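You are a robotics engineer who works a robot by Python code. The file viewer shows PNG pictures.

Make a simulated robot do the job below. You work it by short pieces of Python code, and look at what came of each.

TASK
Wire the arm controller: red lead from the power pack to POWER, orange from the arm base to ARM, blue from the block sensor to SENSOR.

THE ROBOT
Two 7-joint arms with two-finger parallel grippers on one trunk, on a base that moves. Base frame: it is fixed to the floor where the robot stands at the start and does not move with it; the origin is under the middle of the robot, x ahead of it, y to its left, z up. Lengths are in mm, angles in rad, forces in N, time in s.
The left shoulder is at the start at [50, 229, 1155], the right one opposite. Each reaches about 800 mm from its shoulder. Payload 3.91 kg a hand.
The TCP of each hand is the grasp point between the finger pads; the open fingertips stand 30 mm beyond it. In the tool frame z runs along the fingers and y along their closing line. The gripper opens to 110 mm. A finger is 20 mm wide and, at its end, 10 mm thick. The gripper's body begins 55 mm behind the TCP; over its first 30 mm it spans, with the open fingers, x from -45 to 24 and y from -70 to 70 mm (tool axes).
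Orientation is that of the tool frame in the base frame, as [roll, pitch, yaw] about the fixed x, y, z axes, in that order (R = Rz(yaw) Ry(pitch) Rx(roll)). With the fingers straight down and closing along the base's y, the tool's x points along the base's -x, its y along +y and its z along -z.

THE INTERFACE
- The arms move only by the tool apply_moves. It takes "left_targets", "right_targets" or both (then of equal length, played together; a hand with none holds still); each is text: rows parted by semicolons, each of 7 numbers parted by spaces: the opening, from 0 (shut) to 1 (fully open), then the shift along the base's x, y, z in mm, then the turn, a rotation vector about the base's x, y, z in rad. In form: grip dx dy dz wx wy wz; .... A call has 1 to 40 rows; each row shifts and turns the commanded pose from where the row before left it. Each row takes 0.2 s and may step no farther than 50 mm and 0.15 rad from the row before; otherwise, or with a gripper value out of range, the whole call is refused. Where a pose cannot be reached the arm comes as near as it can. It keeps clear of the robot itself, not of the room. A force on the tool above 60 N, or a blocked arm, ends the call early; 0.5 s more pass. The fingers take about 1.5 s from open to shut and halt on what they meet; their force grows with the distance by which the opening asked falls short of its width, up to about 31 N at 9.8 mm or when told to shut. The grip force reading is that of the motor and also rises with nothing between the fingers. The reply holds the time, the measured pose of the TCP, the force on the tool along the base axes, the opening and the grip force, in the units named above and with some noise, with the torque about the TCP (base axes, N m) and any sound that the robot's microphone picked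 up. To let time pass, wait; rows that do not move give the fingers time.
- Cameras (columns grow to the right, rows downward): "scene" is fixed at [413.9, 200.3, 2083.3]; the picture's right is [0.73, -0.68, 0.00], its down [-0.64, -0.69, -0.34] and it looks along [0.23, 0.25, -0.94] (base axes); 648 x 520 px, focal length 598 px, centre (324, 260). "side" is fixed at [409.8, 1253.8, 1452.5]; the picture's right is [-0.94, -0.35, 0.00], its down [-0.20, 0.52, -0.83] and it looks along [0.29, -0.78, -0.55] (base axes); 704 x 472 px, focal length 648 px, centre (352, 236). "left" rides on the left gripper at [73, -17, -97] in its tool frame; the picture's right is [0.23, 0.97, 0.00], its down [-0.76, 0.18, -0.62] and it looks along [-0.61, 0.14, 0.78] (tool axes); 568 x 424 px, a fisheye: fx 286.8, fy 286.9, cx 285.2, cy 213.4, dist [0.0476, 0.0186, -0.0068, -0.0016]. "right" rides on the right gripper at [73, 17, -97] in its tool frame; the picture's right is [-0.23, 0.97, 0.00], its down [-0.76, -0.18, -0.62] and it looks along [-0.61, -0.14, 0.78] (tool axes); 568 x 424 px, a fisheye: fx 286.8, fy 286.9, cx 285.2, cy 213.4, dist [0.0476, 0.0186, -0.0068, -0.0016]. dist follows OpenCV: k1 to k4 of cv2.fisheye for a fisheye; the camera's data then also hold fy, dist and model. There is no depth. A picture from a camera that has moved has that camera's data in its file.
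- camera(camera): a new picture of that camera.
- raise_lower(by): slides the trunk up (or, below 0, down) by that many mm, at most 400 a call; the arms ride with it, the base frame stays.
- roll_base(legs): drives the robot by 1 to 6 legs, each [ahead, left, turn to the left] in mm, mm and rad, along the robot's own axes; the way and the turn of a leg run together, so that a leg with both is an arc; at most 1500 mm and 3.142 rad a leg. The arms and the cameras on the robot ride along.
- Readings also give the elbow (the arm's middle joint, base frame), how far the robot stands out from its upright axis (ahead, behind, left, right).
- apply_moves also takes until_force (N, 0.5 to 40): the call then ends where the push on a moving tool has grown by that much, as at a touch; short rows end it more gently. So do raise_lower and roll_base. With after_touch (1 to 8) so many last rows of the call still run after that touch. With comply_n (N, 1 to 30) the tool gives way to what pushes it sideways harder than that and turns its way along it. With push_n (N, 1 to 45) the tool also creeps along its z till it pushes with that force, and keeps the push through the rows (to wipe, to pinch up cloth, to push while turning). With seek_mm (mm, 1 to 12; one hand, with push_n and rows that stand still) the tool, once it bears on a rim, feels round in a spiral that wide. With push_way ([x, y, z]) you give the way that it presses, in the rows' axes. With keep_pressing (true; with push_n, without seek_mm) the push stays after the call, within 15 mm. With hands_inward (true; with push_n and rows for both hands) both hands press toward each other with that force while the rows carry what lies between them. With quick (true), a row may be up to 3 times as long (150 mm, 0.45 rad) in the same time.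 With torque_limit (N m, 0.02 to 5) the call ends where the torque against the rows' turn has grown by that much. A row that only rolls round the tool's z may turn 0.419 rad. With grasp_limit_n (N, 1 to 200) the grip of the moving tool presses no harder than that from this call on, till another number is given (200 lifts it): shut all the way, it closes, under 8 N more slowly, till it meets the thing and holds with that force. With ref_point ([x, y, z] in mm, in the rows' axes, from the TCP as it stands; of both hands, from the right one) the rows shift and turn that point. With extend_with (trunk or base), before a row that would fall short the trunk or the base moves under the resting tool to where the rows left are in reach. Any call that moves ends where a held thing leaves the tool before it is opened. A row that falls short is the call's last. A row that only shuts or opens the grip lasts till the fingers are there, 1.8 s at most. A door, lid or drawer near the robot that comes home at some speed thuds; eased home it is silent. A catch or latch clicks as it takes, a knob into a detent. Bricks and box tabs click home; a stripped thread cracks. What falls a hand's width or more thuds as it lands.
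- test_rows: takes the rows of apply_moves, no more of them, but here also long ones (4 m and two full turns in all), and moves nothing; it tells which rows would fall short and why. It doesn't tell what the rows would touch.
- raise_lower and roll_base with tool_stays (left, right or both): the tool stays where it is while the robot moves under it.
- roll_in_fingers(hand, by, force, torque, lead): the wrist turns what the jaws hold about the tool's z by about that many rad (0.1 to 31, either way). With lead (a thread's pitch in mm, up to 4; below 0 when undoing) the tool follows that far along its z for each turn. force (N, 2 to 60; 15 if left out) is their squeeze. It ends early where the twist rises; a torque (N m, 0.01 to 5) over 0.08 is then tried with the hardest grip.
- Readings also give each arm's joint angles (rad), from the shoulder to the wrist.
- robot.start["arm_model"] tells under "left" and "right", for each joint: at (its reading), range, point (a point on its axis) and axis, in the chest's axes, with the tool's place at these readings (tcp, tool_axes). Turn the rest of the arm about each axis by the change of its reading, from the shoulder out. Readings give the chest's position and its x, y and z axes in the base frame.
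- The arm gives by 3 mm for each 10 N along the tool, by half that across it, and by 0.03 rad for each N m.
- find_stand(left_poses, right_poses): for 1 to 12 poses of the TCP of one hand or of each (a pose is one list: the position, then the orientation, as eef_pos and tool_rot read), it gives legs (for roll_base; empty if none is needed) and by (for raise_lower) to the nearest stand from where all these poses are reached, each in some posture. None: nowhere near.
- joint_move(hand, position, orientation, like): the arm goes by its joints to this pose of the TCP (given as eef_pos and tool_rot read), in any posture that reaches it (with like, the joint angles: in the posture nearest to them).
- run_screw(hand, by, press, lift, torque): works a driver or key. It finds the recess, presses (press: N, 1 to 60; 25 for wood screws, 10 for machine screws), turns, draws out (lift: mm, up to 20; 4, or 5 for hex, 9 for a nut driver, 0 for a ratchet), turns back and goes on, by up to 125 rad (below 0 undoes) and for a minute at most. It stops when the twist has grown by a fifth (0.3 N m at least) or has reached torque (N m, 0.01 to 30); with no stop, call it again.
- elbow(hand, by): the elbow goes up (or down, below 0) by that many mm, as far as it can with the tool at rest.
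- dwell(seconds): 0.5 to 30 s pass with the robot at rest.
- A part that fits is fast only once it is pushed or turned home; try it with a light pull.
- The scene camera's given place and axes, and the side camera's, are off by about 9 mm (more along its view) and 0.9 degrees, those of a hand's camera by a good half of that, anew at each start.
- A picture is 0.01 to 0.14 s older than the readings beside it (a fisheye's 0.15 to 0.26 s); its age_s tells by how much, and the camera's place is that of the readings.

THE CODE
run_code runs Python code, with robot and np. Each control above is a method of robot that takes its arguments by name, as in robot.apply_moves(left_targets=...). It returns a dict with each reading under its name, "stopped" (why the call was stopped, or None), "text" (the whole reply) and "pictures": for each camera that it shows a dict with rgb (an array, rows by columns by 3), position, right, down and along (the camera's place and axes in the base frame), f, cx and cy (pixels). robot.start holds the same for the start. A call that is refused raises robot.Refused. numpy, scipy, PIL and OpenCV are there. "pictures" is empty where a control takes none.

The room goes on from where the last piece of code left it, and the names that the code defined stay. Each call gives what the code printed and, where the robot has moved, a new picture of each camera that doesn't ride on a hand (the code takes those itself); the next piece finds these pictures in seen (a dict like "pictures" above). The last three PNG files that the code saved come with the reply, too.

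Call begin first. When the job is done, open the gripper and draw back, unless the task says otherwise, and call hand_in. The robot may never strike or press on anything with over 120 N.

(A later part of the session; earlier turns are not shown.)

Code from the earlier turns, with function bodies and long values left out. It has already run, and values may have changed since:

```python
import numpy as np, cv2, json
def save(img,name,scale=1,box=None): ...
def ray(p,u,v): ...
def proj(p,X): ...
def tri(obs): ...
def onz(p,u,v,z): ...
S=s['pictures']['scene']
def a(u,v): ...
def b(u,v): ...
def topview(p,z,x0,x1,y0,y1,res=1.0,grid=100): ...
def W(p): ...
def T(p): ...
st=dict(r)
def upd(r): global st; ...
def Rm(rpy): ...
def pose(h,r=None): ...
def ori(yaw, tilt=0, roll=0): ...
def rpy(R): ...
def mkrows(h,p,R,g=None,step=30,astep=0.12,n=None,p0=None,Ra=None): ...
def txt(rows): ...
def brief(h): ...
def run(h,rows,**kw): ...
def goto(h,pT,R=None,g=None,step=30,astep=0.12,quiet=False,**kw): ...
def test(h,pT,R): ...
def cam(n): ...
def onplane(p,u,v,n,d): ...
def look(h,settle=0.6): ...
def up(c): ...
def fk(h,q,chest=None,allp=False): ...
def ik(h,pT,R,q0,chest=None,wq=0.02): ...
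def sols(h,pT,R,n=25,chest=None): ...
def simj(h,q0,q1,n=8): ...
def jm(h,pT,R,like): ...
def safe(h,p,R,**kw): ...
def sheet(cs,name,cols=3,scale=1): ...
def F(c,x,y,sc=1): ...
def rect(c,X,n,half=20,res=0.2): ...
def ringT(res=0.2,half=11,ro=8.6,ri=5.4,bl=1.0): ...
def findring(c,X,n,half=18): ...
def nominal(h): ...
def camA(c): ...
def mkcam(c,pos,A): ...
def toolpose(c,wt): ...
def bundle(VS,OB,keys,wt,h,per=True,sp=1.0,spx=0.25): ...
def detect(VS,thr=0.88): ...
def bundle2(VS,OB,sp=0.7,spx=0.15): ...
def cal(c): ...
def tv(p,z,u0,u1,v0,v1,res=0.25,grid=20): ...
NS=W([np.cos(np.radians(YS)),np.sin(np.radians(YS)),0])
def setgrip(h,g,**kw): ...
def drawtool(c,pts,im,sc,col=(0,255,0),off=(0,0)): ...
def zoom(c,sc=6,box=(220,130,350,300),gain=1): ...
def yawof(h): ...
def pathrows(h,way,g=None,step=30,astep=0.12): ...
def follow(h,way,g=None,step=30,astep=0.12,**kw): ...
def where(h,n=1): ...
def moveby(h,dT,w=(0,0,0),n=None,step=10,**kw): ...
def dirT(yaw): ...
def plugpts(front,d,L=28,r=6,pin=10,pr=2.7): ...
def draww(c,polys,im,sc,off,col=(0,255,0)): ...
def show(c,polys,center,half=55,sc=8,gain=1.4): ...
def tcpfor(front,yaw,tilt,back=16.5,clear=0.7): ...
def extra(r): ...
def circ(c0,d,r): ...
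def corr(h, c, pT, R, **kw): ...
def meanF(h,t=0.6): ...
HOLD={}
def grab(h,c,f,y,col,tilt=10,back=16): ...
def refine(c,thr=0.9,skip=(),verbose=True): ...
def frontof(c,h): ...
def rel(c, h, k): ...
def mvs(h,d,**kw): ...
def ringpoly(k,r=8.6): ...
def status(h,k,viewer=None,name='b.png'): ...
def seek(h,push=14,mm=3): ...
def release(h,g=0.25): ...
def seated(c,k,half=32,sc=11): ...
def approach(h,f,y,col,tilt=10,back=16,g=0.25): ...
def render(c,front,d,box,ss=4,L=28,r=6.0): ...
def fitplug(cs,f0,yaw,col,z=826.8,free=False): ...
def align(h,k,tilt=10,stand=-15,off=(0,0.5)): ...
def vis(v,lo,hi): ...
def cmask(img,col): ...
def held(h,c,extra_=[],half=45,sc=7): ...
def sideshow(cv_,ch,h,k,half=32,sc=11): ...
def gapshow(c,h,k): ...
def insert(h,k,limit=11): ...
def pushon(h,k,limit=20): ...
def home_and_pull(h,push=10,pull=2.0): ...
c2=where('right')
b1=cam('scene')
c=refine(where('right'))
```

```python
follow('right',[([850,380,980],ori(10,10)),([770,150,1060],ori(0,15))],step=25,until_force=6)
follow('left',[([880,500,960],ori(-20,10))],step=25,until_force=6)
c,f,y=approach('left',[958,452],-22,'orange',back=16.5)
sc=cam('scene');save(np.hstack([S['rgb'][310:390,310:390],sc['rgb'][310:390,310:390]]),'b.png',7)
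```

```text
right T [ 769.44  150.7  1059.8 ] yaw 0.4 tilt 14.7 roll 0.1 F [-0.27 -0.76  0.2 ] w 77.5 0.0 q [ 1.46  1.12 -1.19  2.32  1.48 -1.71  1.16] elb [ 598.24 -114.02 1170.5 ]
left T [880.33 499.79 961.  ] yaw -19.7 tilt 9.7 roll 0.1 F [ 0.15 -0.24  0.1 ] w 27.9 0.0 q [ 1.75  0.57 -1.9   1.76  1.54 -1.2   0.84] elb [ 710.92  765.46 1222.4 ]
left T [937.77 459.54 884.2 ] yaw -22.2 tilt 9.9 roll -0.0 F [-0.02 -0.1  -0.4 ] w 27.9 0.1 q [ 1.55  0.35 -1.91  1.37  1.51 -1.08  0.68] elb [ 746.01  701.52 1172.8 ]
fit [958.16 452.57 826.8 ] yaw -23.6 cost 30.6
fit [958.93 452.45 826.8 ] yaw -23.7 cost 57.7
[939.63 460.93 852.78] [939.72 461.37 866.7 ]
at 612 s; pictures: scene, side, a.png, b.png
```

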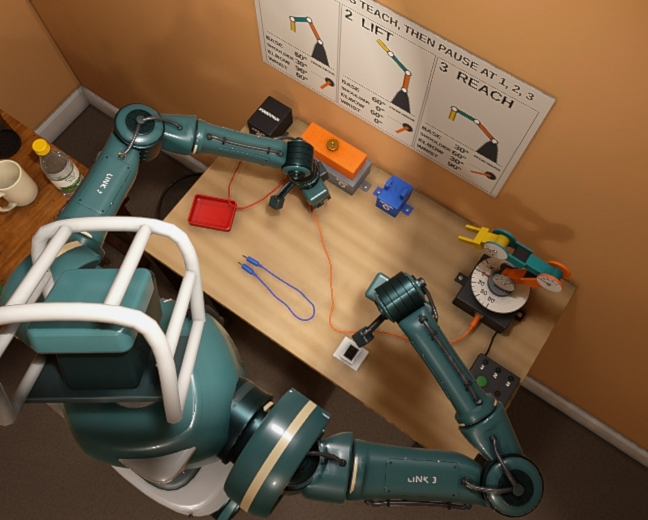

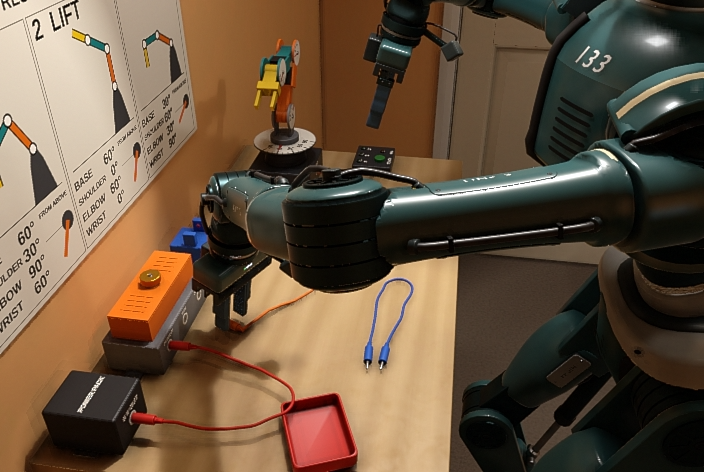

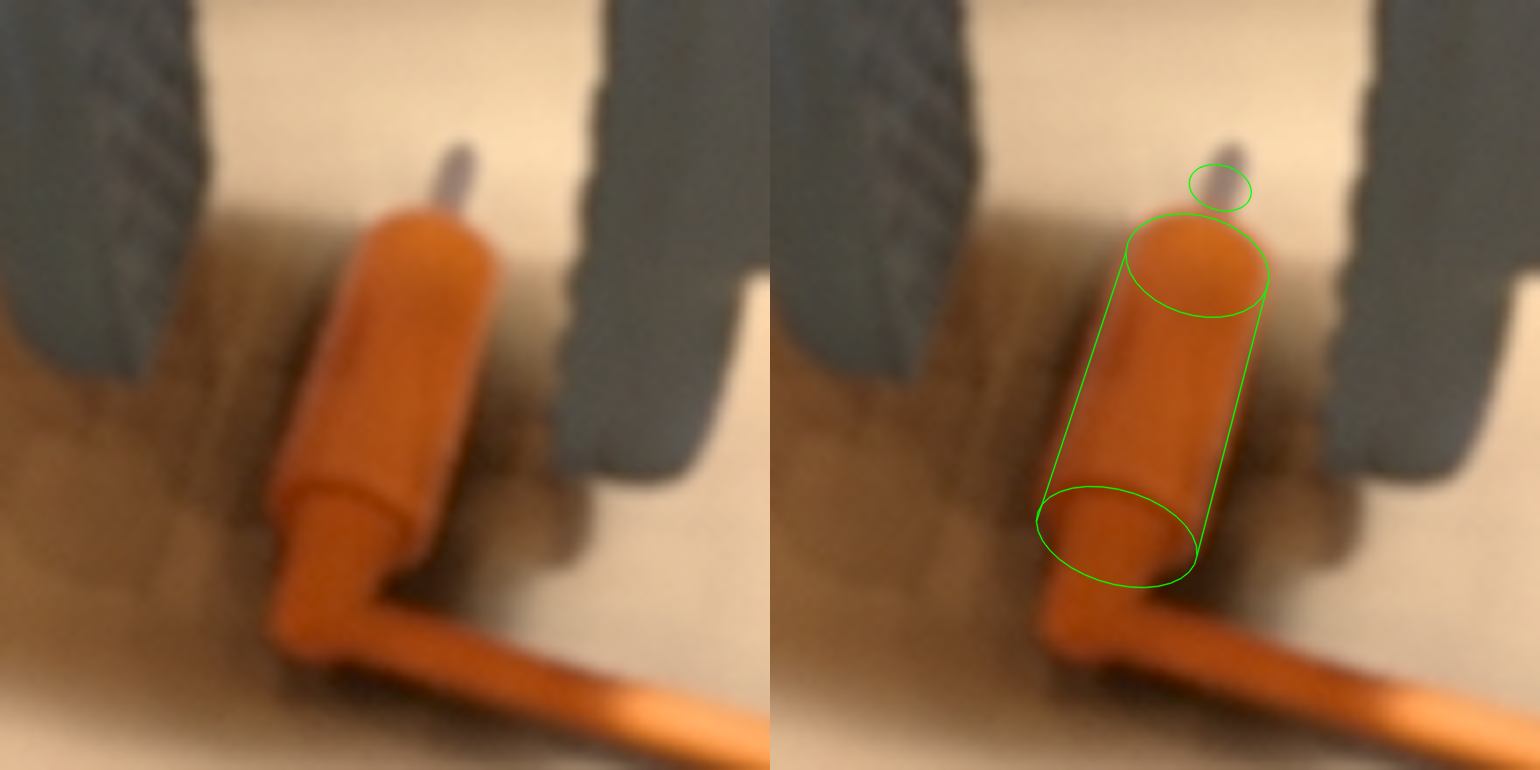

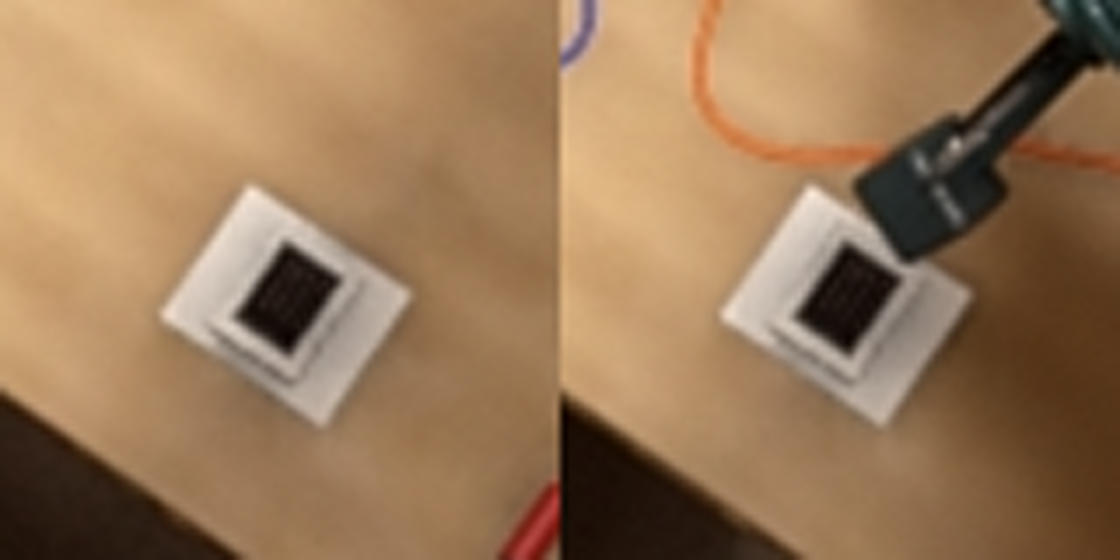

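```python
_grab=grab
def grab(h,c,f,y,col,tilt=10,back=16.5):
    _grab(h,c,f,y,col,tilt,back);HOLD[h]['front']-=0.7*HOLD[h]['d']
grab('left',c,f,y,'orange')
import shutil;shutil.copy('a.png','c.png')
c=align('left','ARM',stand=-19,off=(0,0.5))
c=refine(where('left'),skip=('ARM',));print(rel(c,'left','ARM'))
save(gapshow(c,'left','ARM'),'b.png')
```

```text
>> stopped in row 9 (left hand): the force on the tool changed by as much as was asked; the commanded pose now lies on the row's line, as far along as the tool got | stopped in row 9 (left hand): the force on the tool changed by as much as was asked; the commanded pose now lies on the row's line, as far along as the tool got
touch [ 0.09  0.05 -0.09]
left T [937.5  462.05 852.  ] yaw -23.7 tilt 9.9 roll -0.1 F [ 0.27  0.76 -0.9 ] w 27.9 0.2 q [ 1.48  0.33 -1.92  1.32  1.47 -1.04  0.63] elb [ 741.61  695.93 1154.6 ]
after [-0.38 -0.15  0.06]
tcp [938.36 462.11 851.66]
fit [957.37 453.4  826.86] yaw -23.8 cost 62.8
left T [937.36 461.88 852.1 ] yaw -23.7 tilt 10.1 roll 0.1 F [0.99 0.3  0.3 ] w 10.9 31.2 q [ 1.48  0.33 -1.93  1.32  1.46 -1.04  0.64] elb [ 741.61  695.93 1154.6 ]
in hand [-17.18   0.13  28.55] [-0.98 -0.    0.18]
left T [937.54 462.25 877.4 ] yaw -23.7 tilt 10.1 roll 0.1 F [-0.51  0.01 -0.6 ] w 10.9 31.1 q [ 1.52  0.35 -1.9   1.36  1.48 -1.08  0.65] elb [ 742.99  702.69 1167.  ]
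left T [954.48 480.77 873.7 ] yaw -0.9 tilt 10.1 roll 0.1 F [0.03 0.61 0.1 ] w 10.9 31.3 q [ 1.53  0.34 -1.93  1.3   1.48 -1.11  1.  ] elb [ 746.21  701.07 1163.6 ]
rings [('SENSOR', 0.97), ('sen', 0.98)] shift [-0.72  0.58  0.43] [-1.03 -0.31  0.55] res [ 0.09 -0.21 -0.11  0.24]
[-28.79  -0.81   0.33]
rings [('SENSOR', 0.96), ('sen', 0.98)] shift [-0.11 -0.16  0.12] [-0.34 -0.1   0.23] res [ 0.01 -0.07 -0.02  0.09]
[-18.99   0.22   0.6 ]
left T [963.76 482.02 873.3 ] yaw -0.6 tilt 10.0 roll 0.1 F [-0.17 -0.78  0.  ] w 10.9 31.0 q [ 1.53  0.33 -1.91  1.25  1.49 -1.12  0.97] elb [ 742.6  694.8 1160.2]
rings [('SENSOR', 0.97), ('sen', 0.98)] shift [-0.18  0.05  0.34] [-0.05 -0.03 -0.09] res [ 0.02  0.01 -0.02 -0.01]
[-19.05   0.49   0.84]
at 625 s; pictures: scene, side, c.png, a.png, b.png
```

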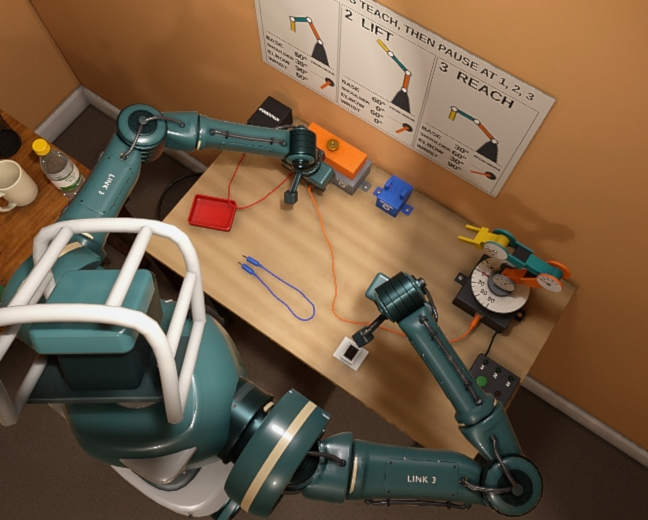

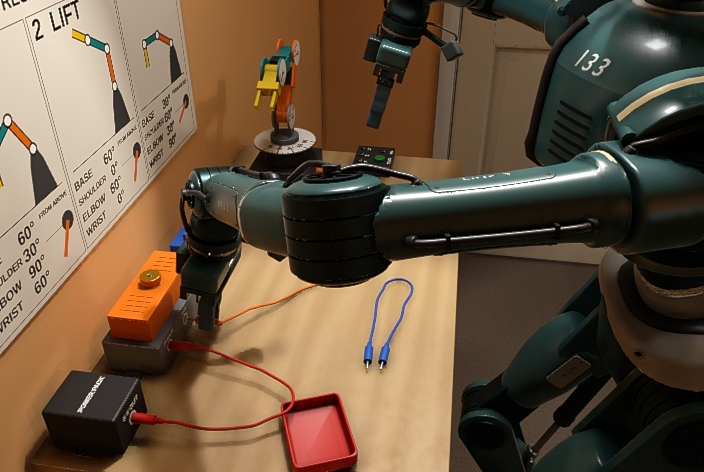

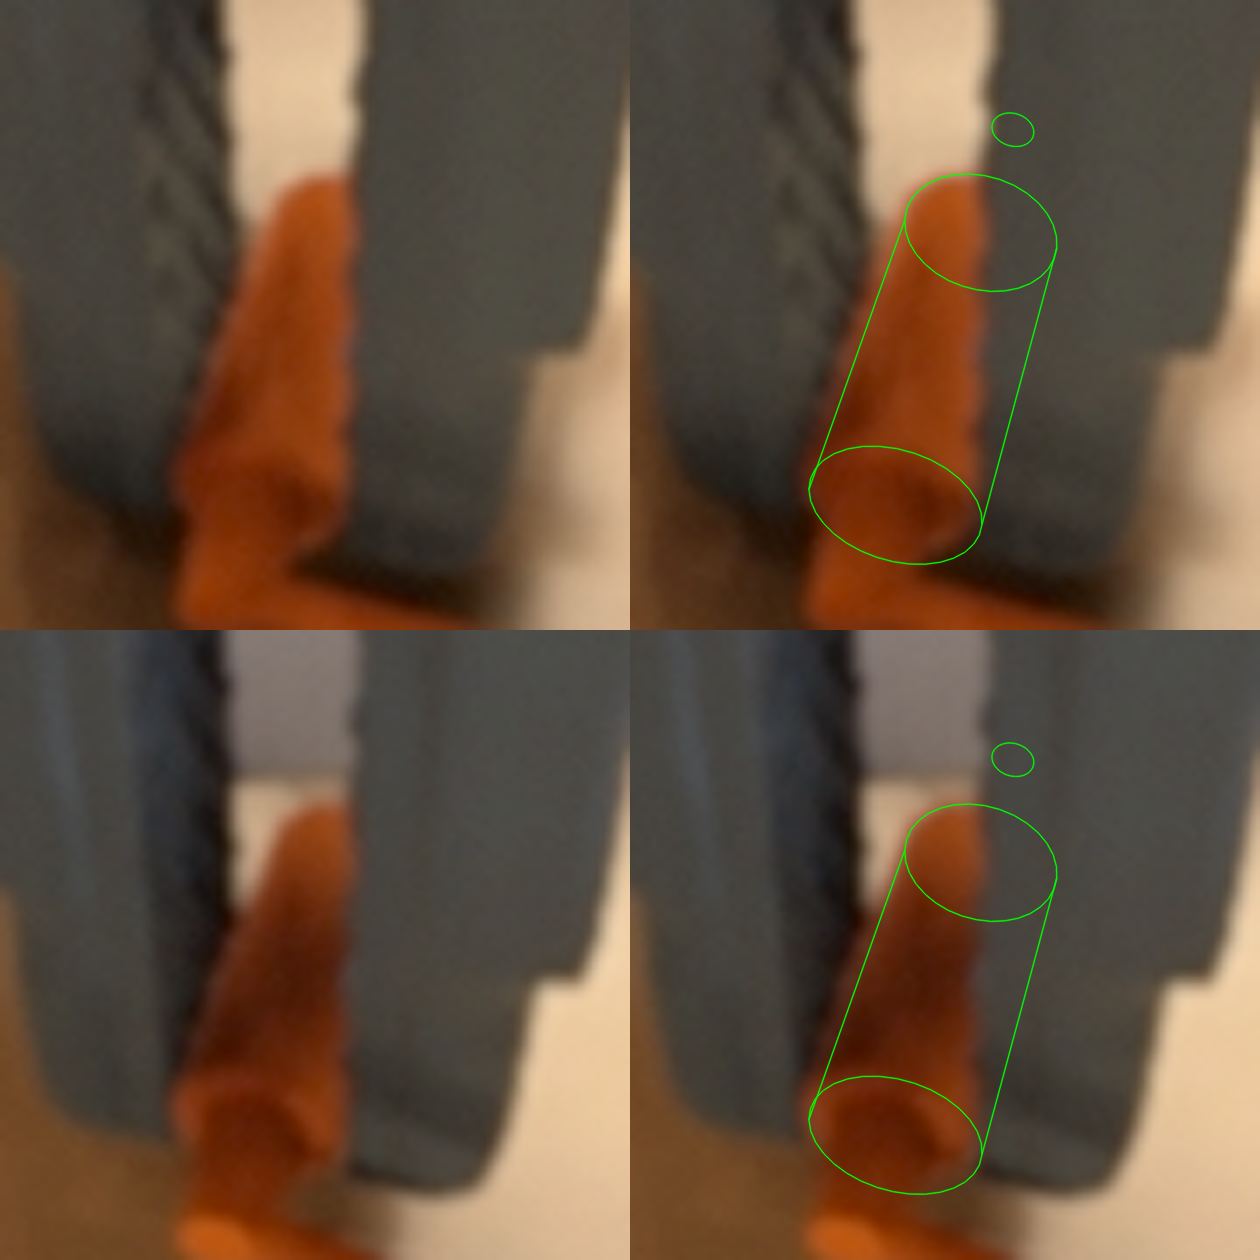

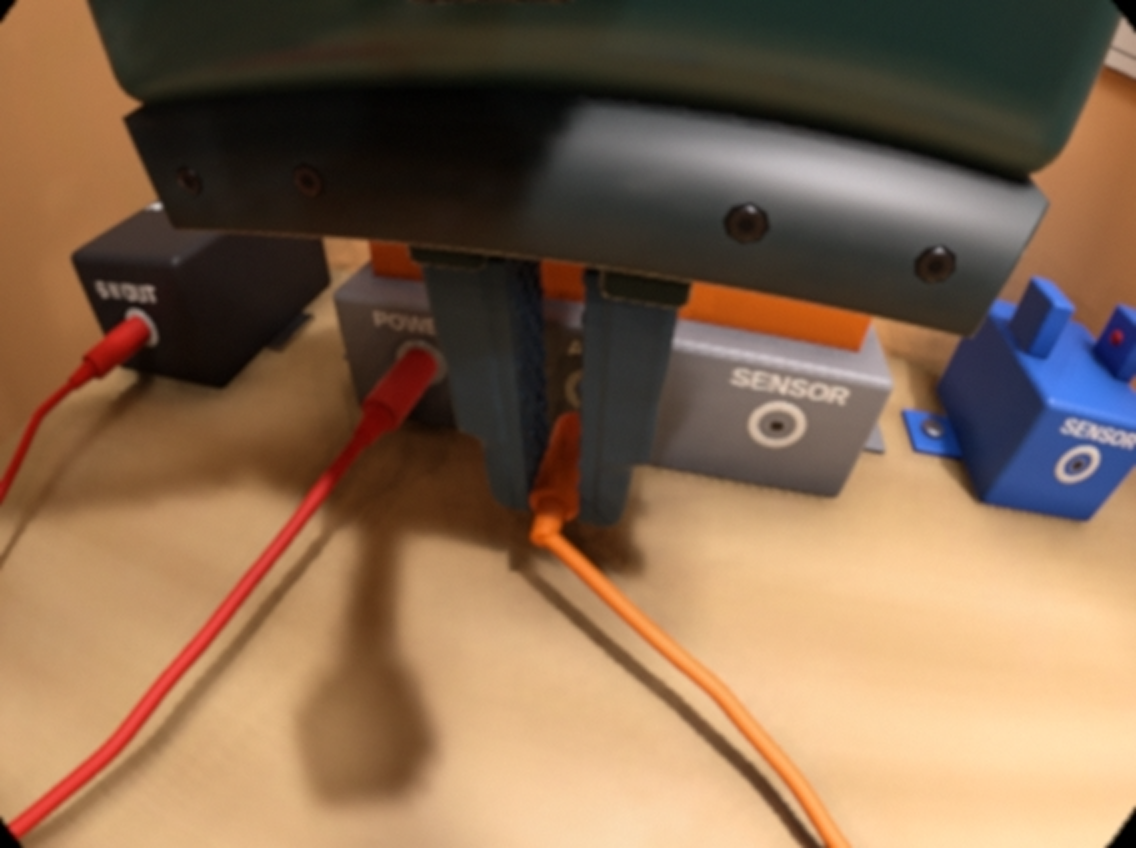

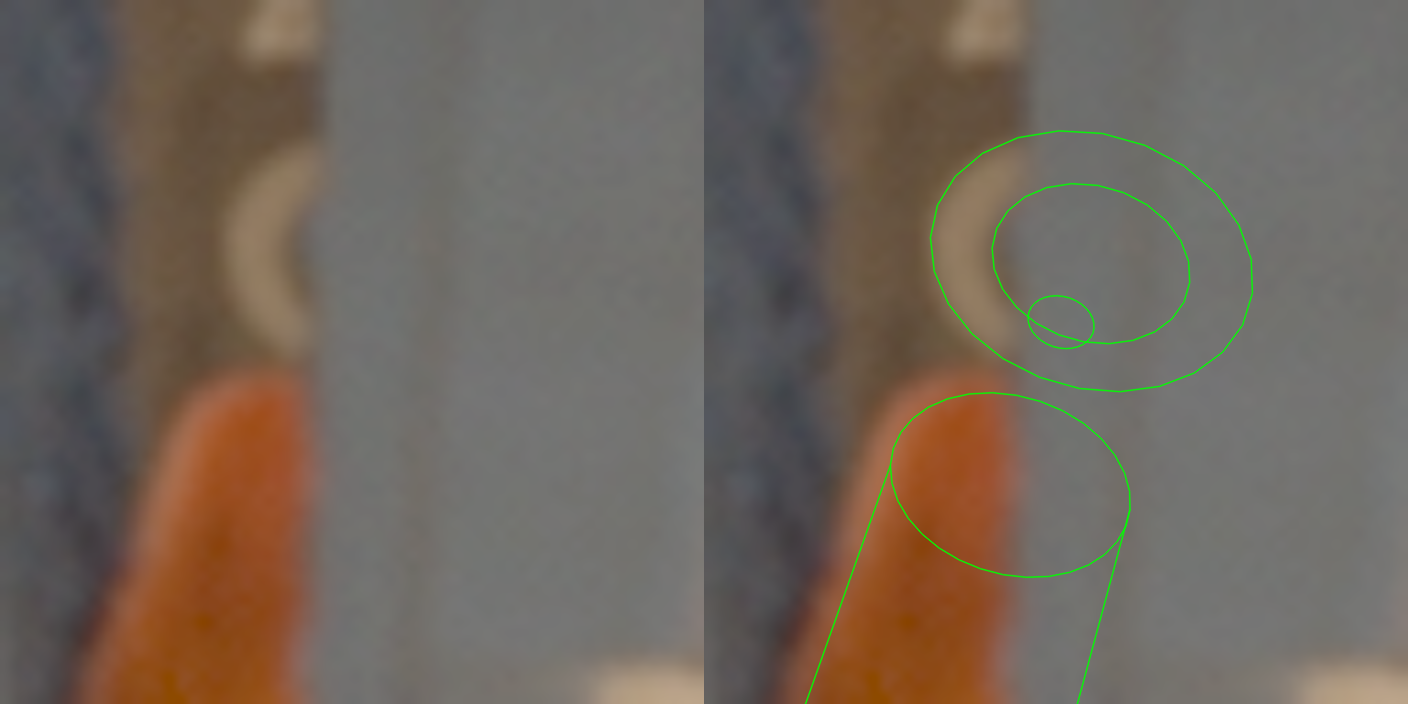

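```python
def insert(h,k,limit=17):
    c=refine(where(h),skip=(k,),verbose=False);e0=rel(c,h,k);print('start',e0);p0=pose(h)[0]
    r=mvs(h,[min(-e0[0]-9,12),0,0],n=16,until_force=4);snap=False
    for i in range(24):
        F_=meanF(h);snap=snap or 'snap' in st['text'];adv=(pose(h)[0]-p0)@NS+e0[0];print('depth %.1f'%adv,F_,'w',st[h+'_grip_width'])
        if snap or F_[0]<-limit or (adv<-11 and F_[0]<-6.5): break
        r=mvs(h,[1.3,np.clip(F_[1]*0.1,-.3,.3) if abs(F_[1])>1.2 else 0,np.clip(F_[2]*0.1,-.3,.3) if abs(F_[2])>2 else 0],n=2);snap='snap' in r['text']
    brief(h);c=refine(where(h),skip=(k,),verbose=False);print('end',rel(c,h,k),'snap',snap);save(gapshow(c,h,k),'a.png');return snap
mvs('left',[0,-0.9,-0.4])
insert('left','ARM')
```

```text
start [-18.73  -1.36  -0.16]
  >> stopped in row 16 (left hand): the force on the tool changed by as much as was asked; the commanded pose now lies on the row's line, as far along as the tool got | stopped in row 16 (left hand): the force on the tool changed by as much as was asked; the commanded pose now lies on the row's line, as far along as the tool got
depth -12.4 [-0.42  2.99 -0.06] w 10.9
depth -12.4 [-2.32  2.26  0.24] w 10.9
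depth -12.0 [-4.22  2.98  0.45] w 10.9
depth -9.1 [-2.87  1.9   0.24] w 10.9
depth -8.7 [-4.15  0.38  0.75] w 10.9
depth -8.3 [-6.08  2.06  1.15] w 10.9
depth -7.1 [-7.97  1.38  3.03] w 10.9
depth -7.0 [-8.23  1.48  1.14] w 10.9
depth -6.6 [-10.12   2.05   1.8 ] w 10.9
depth -6.5 [-11.83   1.7    2.38] w 10.9
  >> None | heard: snap
depth -3.4 [-9.01  0.97  1.02] w 10.9
left T [980.33 481.99 873.6 ] yaw -0.6 tilt 9.5 roll 0.0 F [-9.1   1.47  0.8 ] w 10.9 30.7 q [ 1.5   0.28 -1.89  1.13  1.52 -1.14  0.89] elb [ 748.3   681.99 1156.5 ]
end [-2.68 -0.56  0.11] snap True
at 643 s; pictures: scene, side, a.png
```

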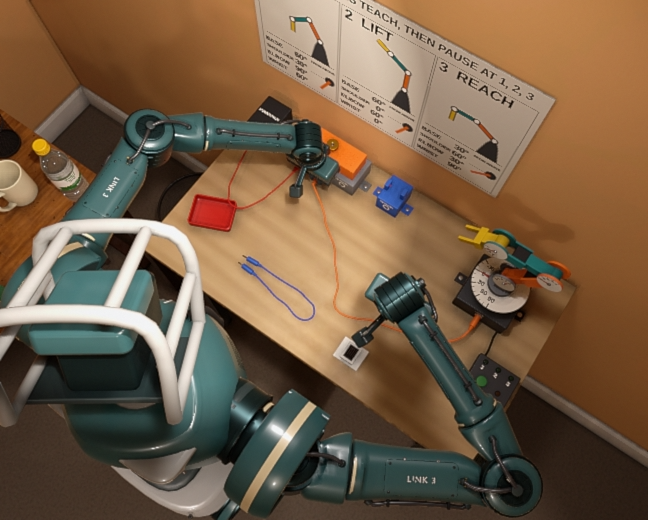

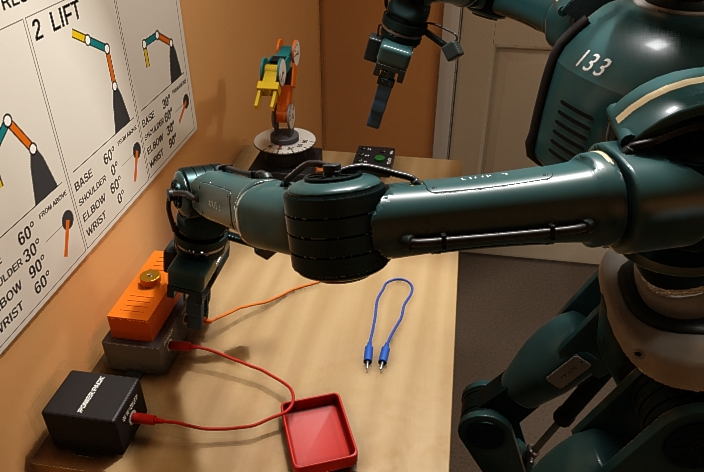

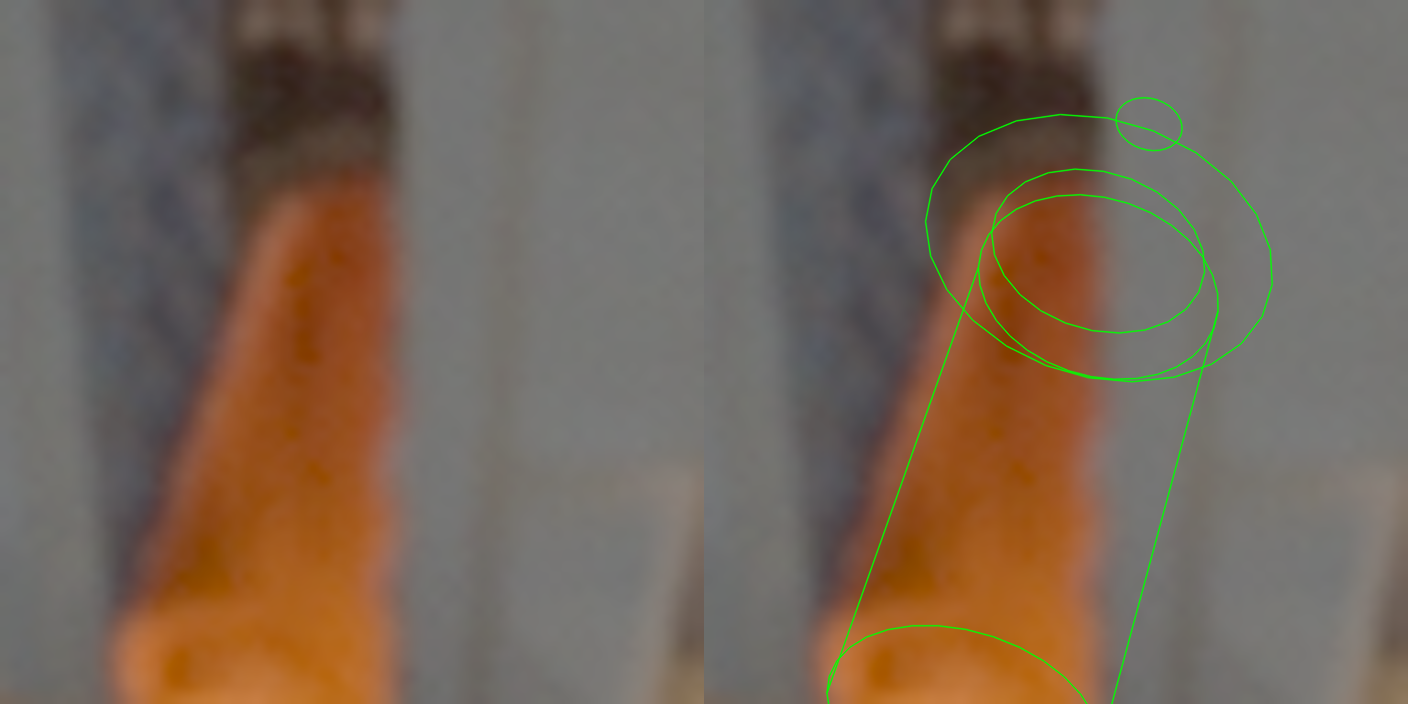

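```python
home_and_pull('left',push=15)
c=refine(where('left'),skip=('ARM',));print(rel(c,'left','ARM'))
release('left')
follow('left',[([900,400,910],ori(50,25))],g=0.9,step=20,until_force=5)
cl=refine(where('left'),skip=('ARM','POWER','pp'));save(np.vstack([seated(cl,'ARM'),seated(cl,'POWER')]),'a.png');save(up(cl),'b.png',2)
```

```text
push [-17.98   2.81   3.13] [1.24 0.04 1.5 ]
pull [ 4.23 -2.88 -1.53] [0.6  0.38 0.8 ]
rest [-2.13 -1.69  0.29] [0.79 0.34 1.  ]
rings [('SENSOR', 0.97), ('sen', 0.97)] shift [-0.01 -0.97 -0.57] [-0.22 -0.05  0.39] res [-0.04 -0.09  0.03  0.09]
[-1.7  -0.31  0.25]
[-2.25 -1.91 -0.01]
left T [950.25 482.51 929.2 ] yaw -0.5 tilt 10.0 roll 0.0 F [-1.08 -0.28  0.  ] w 27.6 0.0 q [ 1.62  0.38 -1.87  1.38  1.52 -1.21  1.01] elb [ 742.07  713.03 1195.1 ]
left T [902.49 399.57 909.8 ] yaw 49.9 tilt 25.0 roll 0.0 F [ 0.01 -0.41  0.  ] w 99.2 0.0 q [ 1.6   0.03 -1.96  1.36  1.33 -1.47  2.25] elb [ 754.22  606.8  1188.  ]
rings [('sen', 0.98)] shift [-0.09  0.19 -0.13] [0.02 0.03 0.02] res [0.01 0.  ]
at 675 s; pictures: scene, side, a.png, b.png
```

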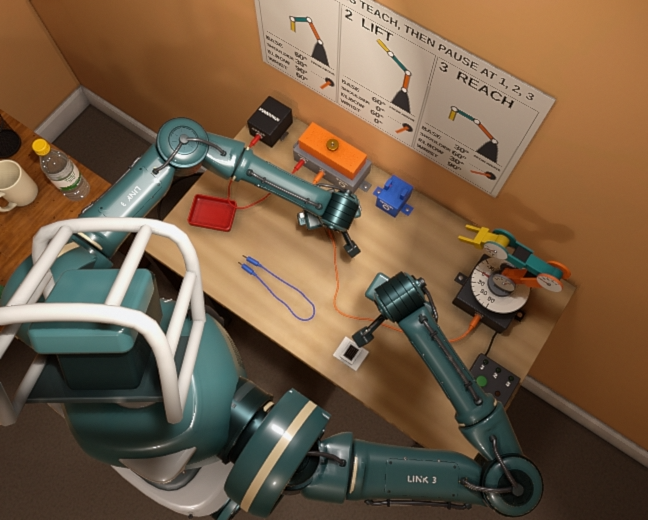

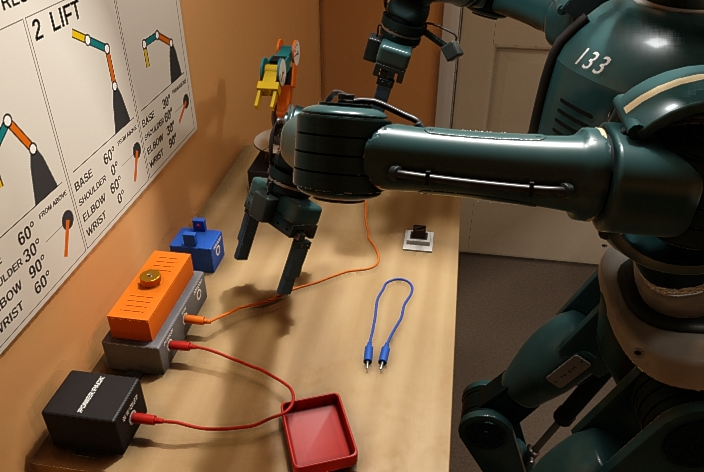

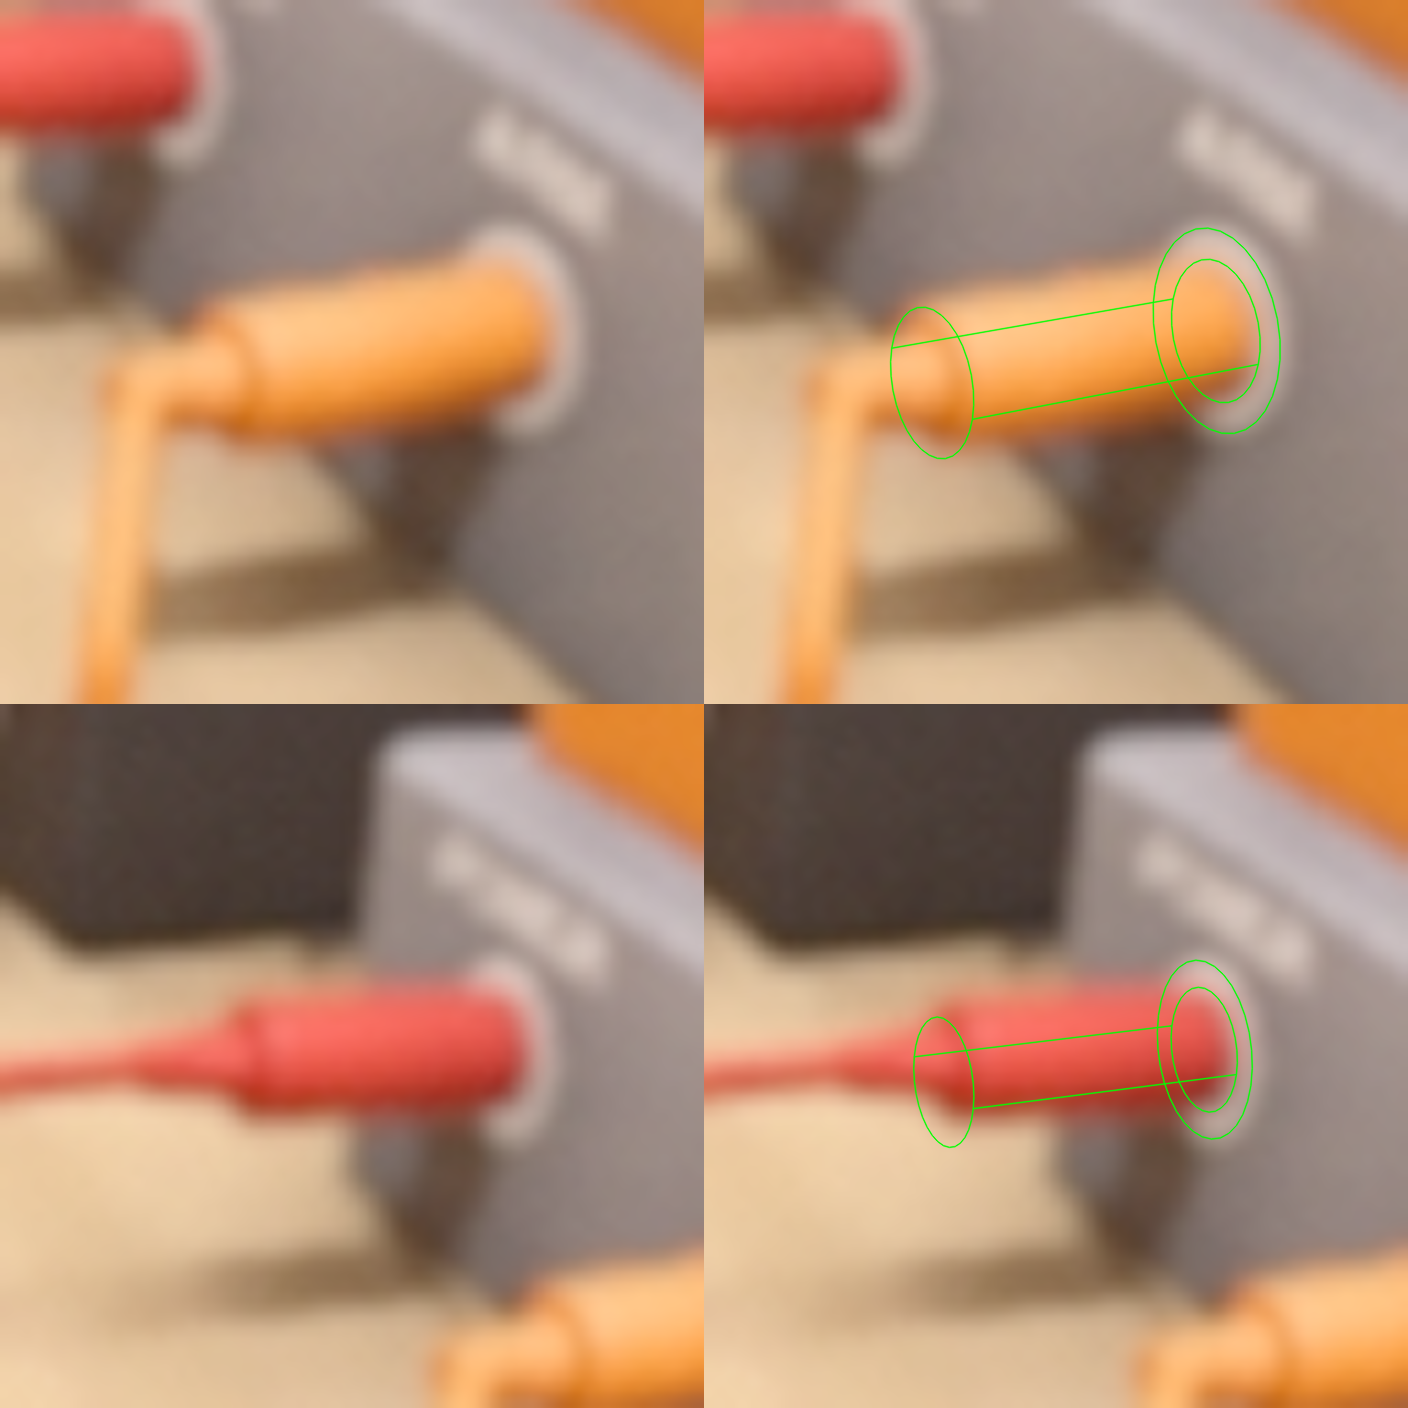

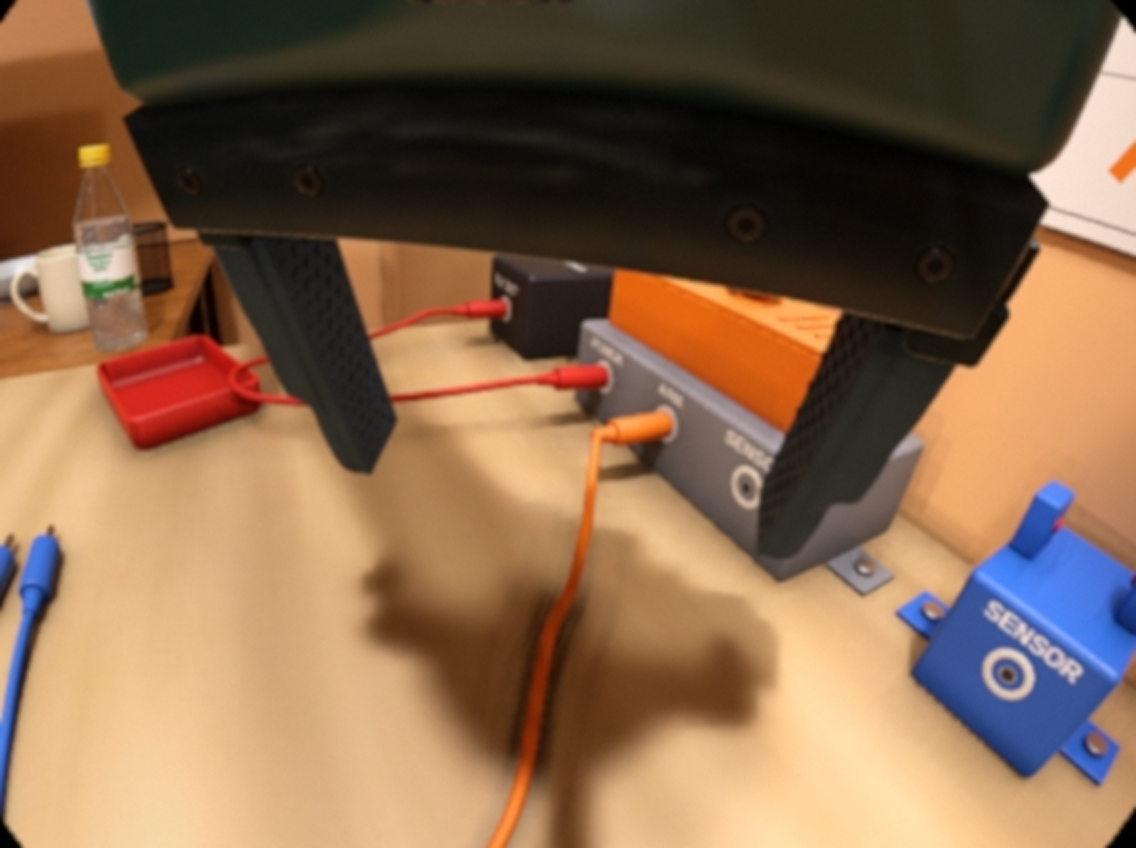

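```python
follow('left',[([880,480,980],ori(30,15)),([820,760,1060],ori(0,15))],g=0.25,step=25,until_force=6)
follow('right',[([760,330,1010],ori(50,5)),([712,480,915],ori(78,0))],g=0.7,step=25,until_force=6)
c=where('right');save(up(c),'a.png',2);save(tv(c,826.8,650,780,410,550,0.16,10),'b.png')
```

```text
left T [ 817.47  758.92 1059.7 ] yaw 0.3 tilt 15.2 roll 0.1 F [-0.77 -0.24 -0.9 ] w 28.0 0.1 q [ 1.96  1.4  -1.8   2.01  1.54 -1.46  0.62] elb [ 512.28  917.25 1206.6 ]
right T [710.57 479.78 913.5 ] yaw 78.2 tilt 0.3 roll -0.0 F [ 0.12  0.08 -0.2 ] w 77.5 0.1 q [ 1.3  -0.01 -1.59  1.73  1.3  -1.59  0.38] elb [ 745.31  178.99 1099.3 ]
at 708 s; pictures: scene, side, a.png, b.png
```

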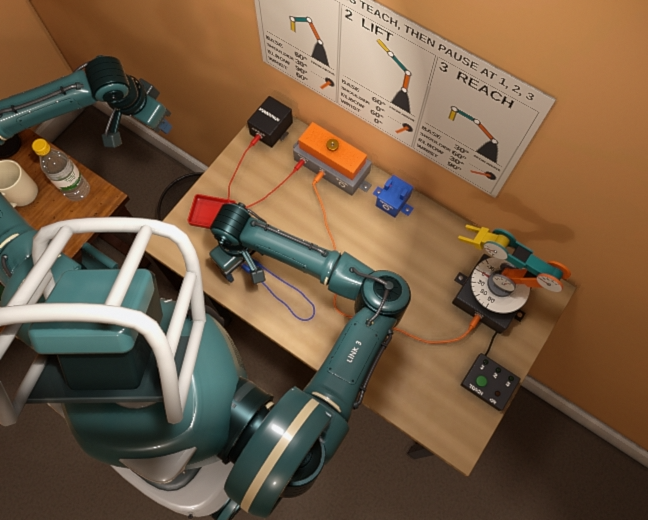

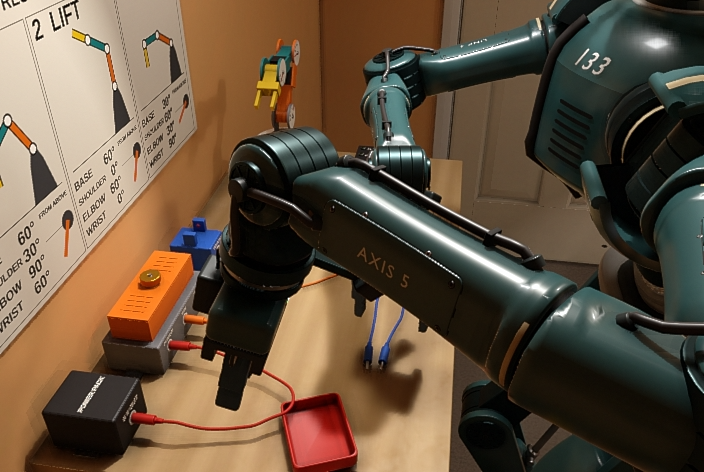

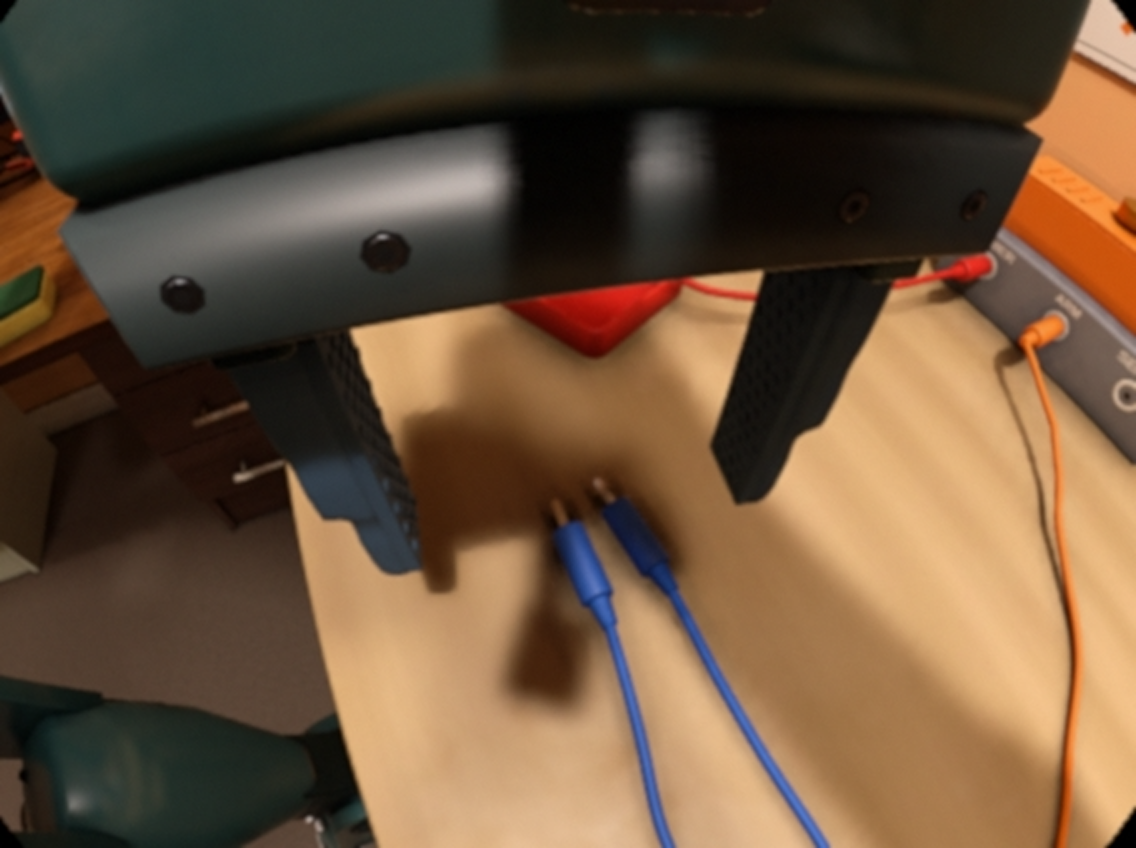

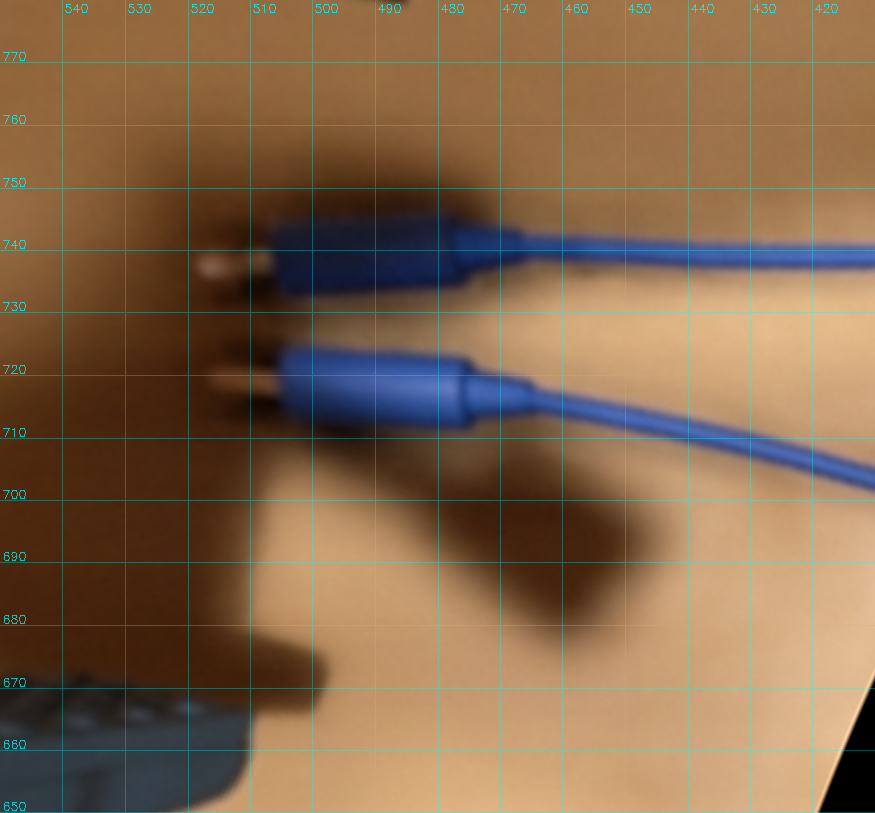

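```python
setgrip('right',0.11)
c=where('right');corr('right',c,[739.5,449,880],ori(88,0),until_force=4)
c=where('right');save(tv(c,825,690,780,410,520,0.16,10),'b.png');print(T(c['tp']))
corr('right',c,[739.5,449,856],ori(88,0),until_force=3)
r=moveby('right',[0,0,-8],n=10,until_force=2.0);print(meanF('right'));brief('right')
moveby('right',[0,0,0.4])
setgrip('right',0,grasp_limit_n=15);brief('right')
moveby('right',[0,0,2]);moveby('right',[35,-15,0],step=4)
setgrip('right',0.16,grasp_limit_n=200)
moveby('right',[0,0,40],step=10)
goto('right',[740,470,915],ori(88,0),g=0.7)
c=where('right');save(tv(c,826.8,670,820,400,550,0.18,10),'a.png')
```

```text
[739.52 448.41 879.31]
  >> stopped in row 10 (right hand): the force on the tool changed by as much as was asked; the commanded pose now lies on the row's line, as far along as the tool got | stopped in row 10 (right hand): the force on the tool changed by as much as was asked; the commanded pose now lies on the row's line, as far along as the tool got
[0.59 0.26 0.24]
right T [739.79 450.9  850.5 ] yaw 87.8 tilt -0.5 roll -0.1 F [ 0.06 -0.22  0.2 ] w 12.2 0.1 q [ 1.23  0.07 -1.68  1.66  1.22 -1.48  0.09] elb [ 738.02  151.61 1076.6 ]
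right T [739.69 450.92 850.5 ] yaw 87.8 tilt -0.5 roll -0.1 F [-0.71  0.05  0.3 ] w 3.3 16.8 q [ 1.23  0.07 -1.68  1.66  1.22 -1.48  0.09] elb [ 738.02  151.61 1076.6 ]
right T [741.04 469.77 915.1 ] yaw 88.2 tilt -0.4 roll 0.0 F [-0.82  0.48 -0.4 ] w 76.3 0.1 q [ 1.32  0.02 -1.58  1.67  1.32 -1.59  0.12] elb [ 744.13  170.75 1103.3 ]
at 726 s; pictures: scene, side, b.png, a.png
```

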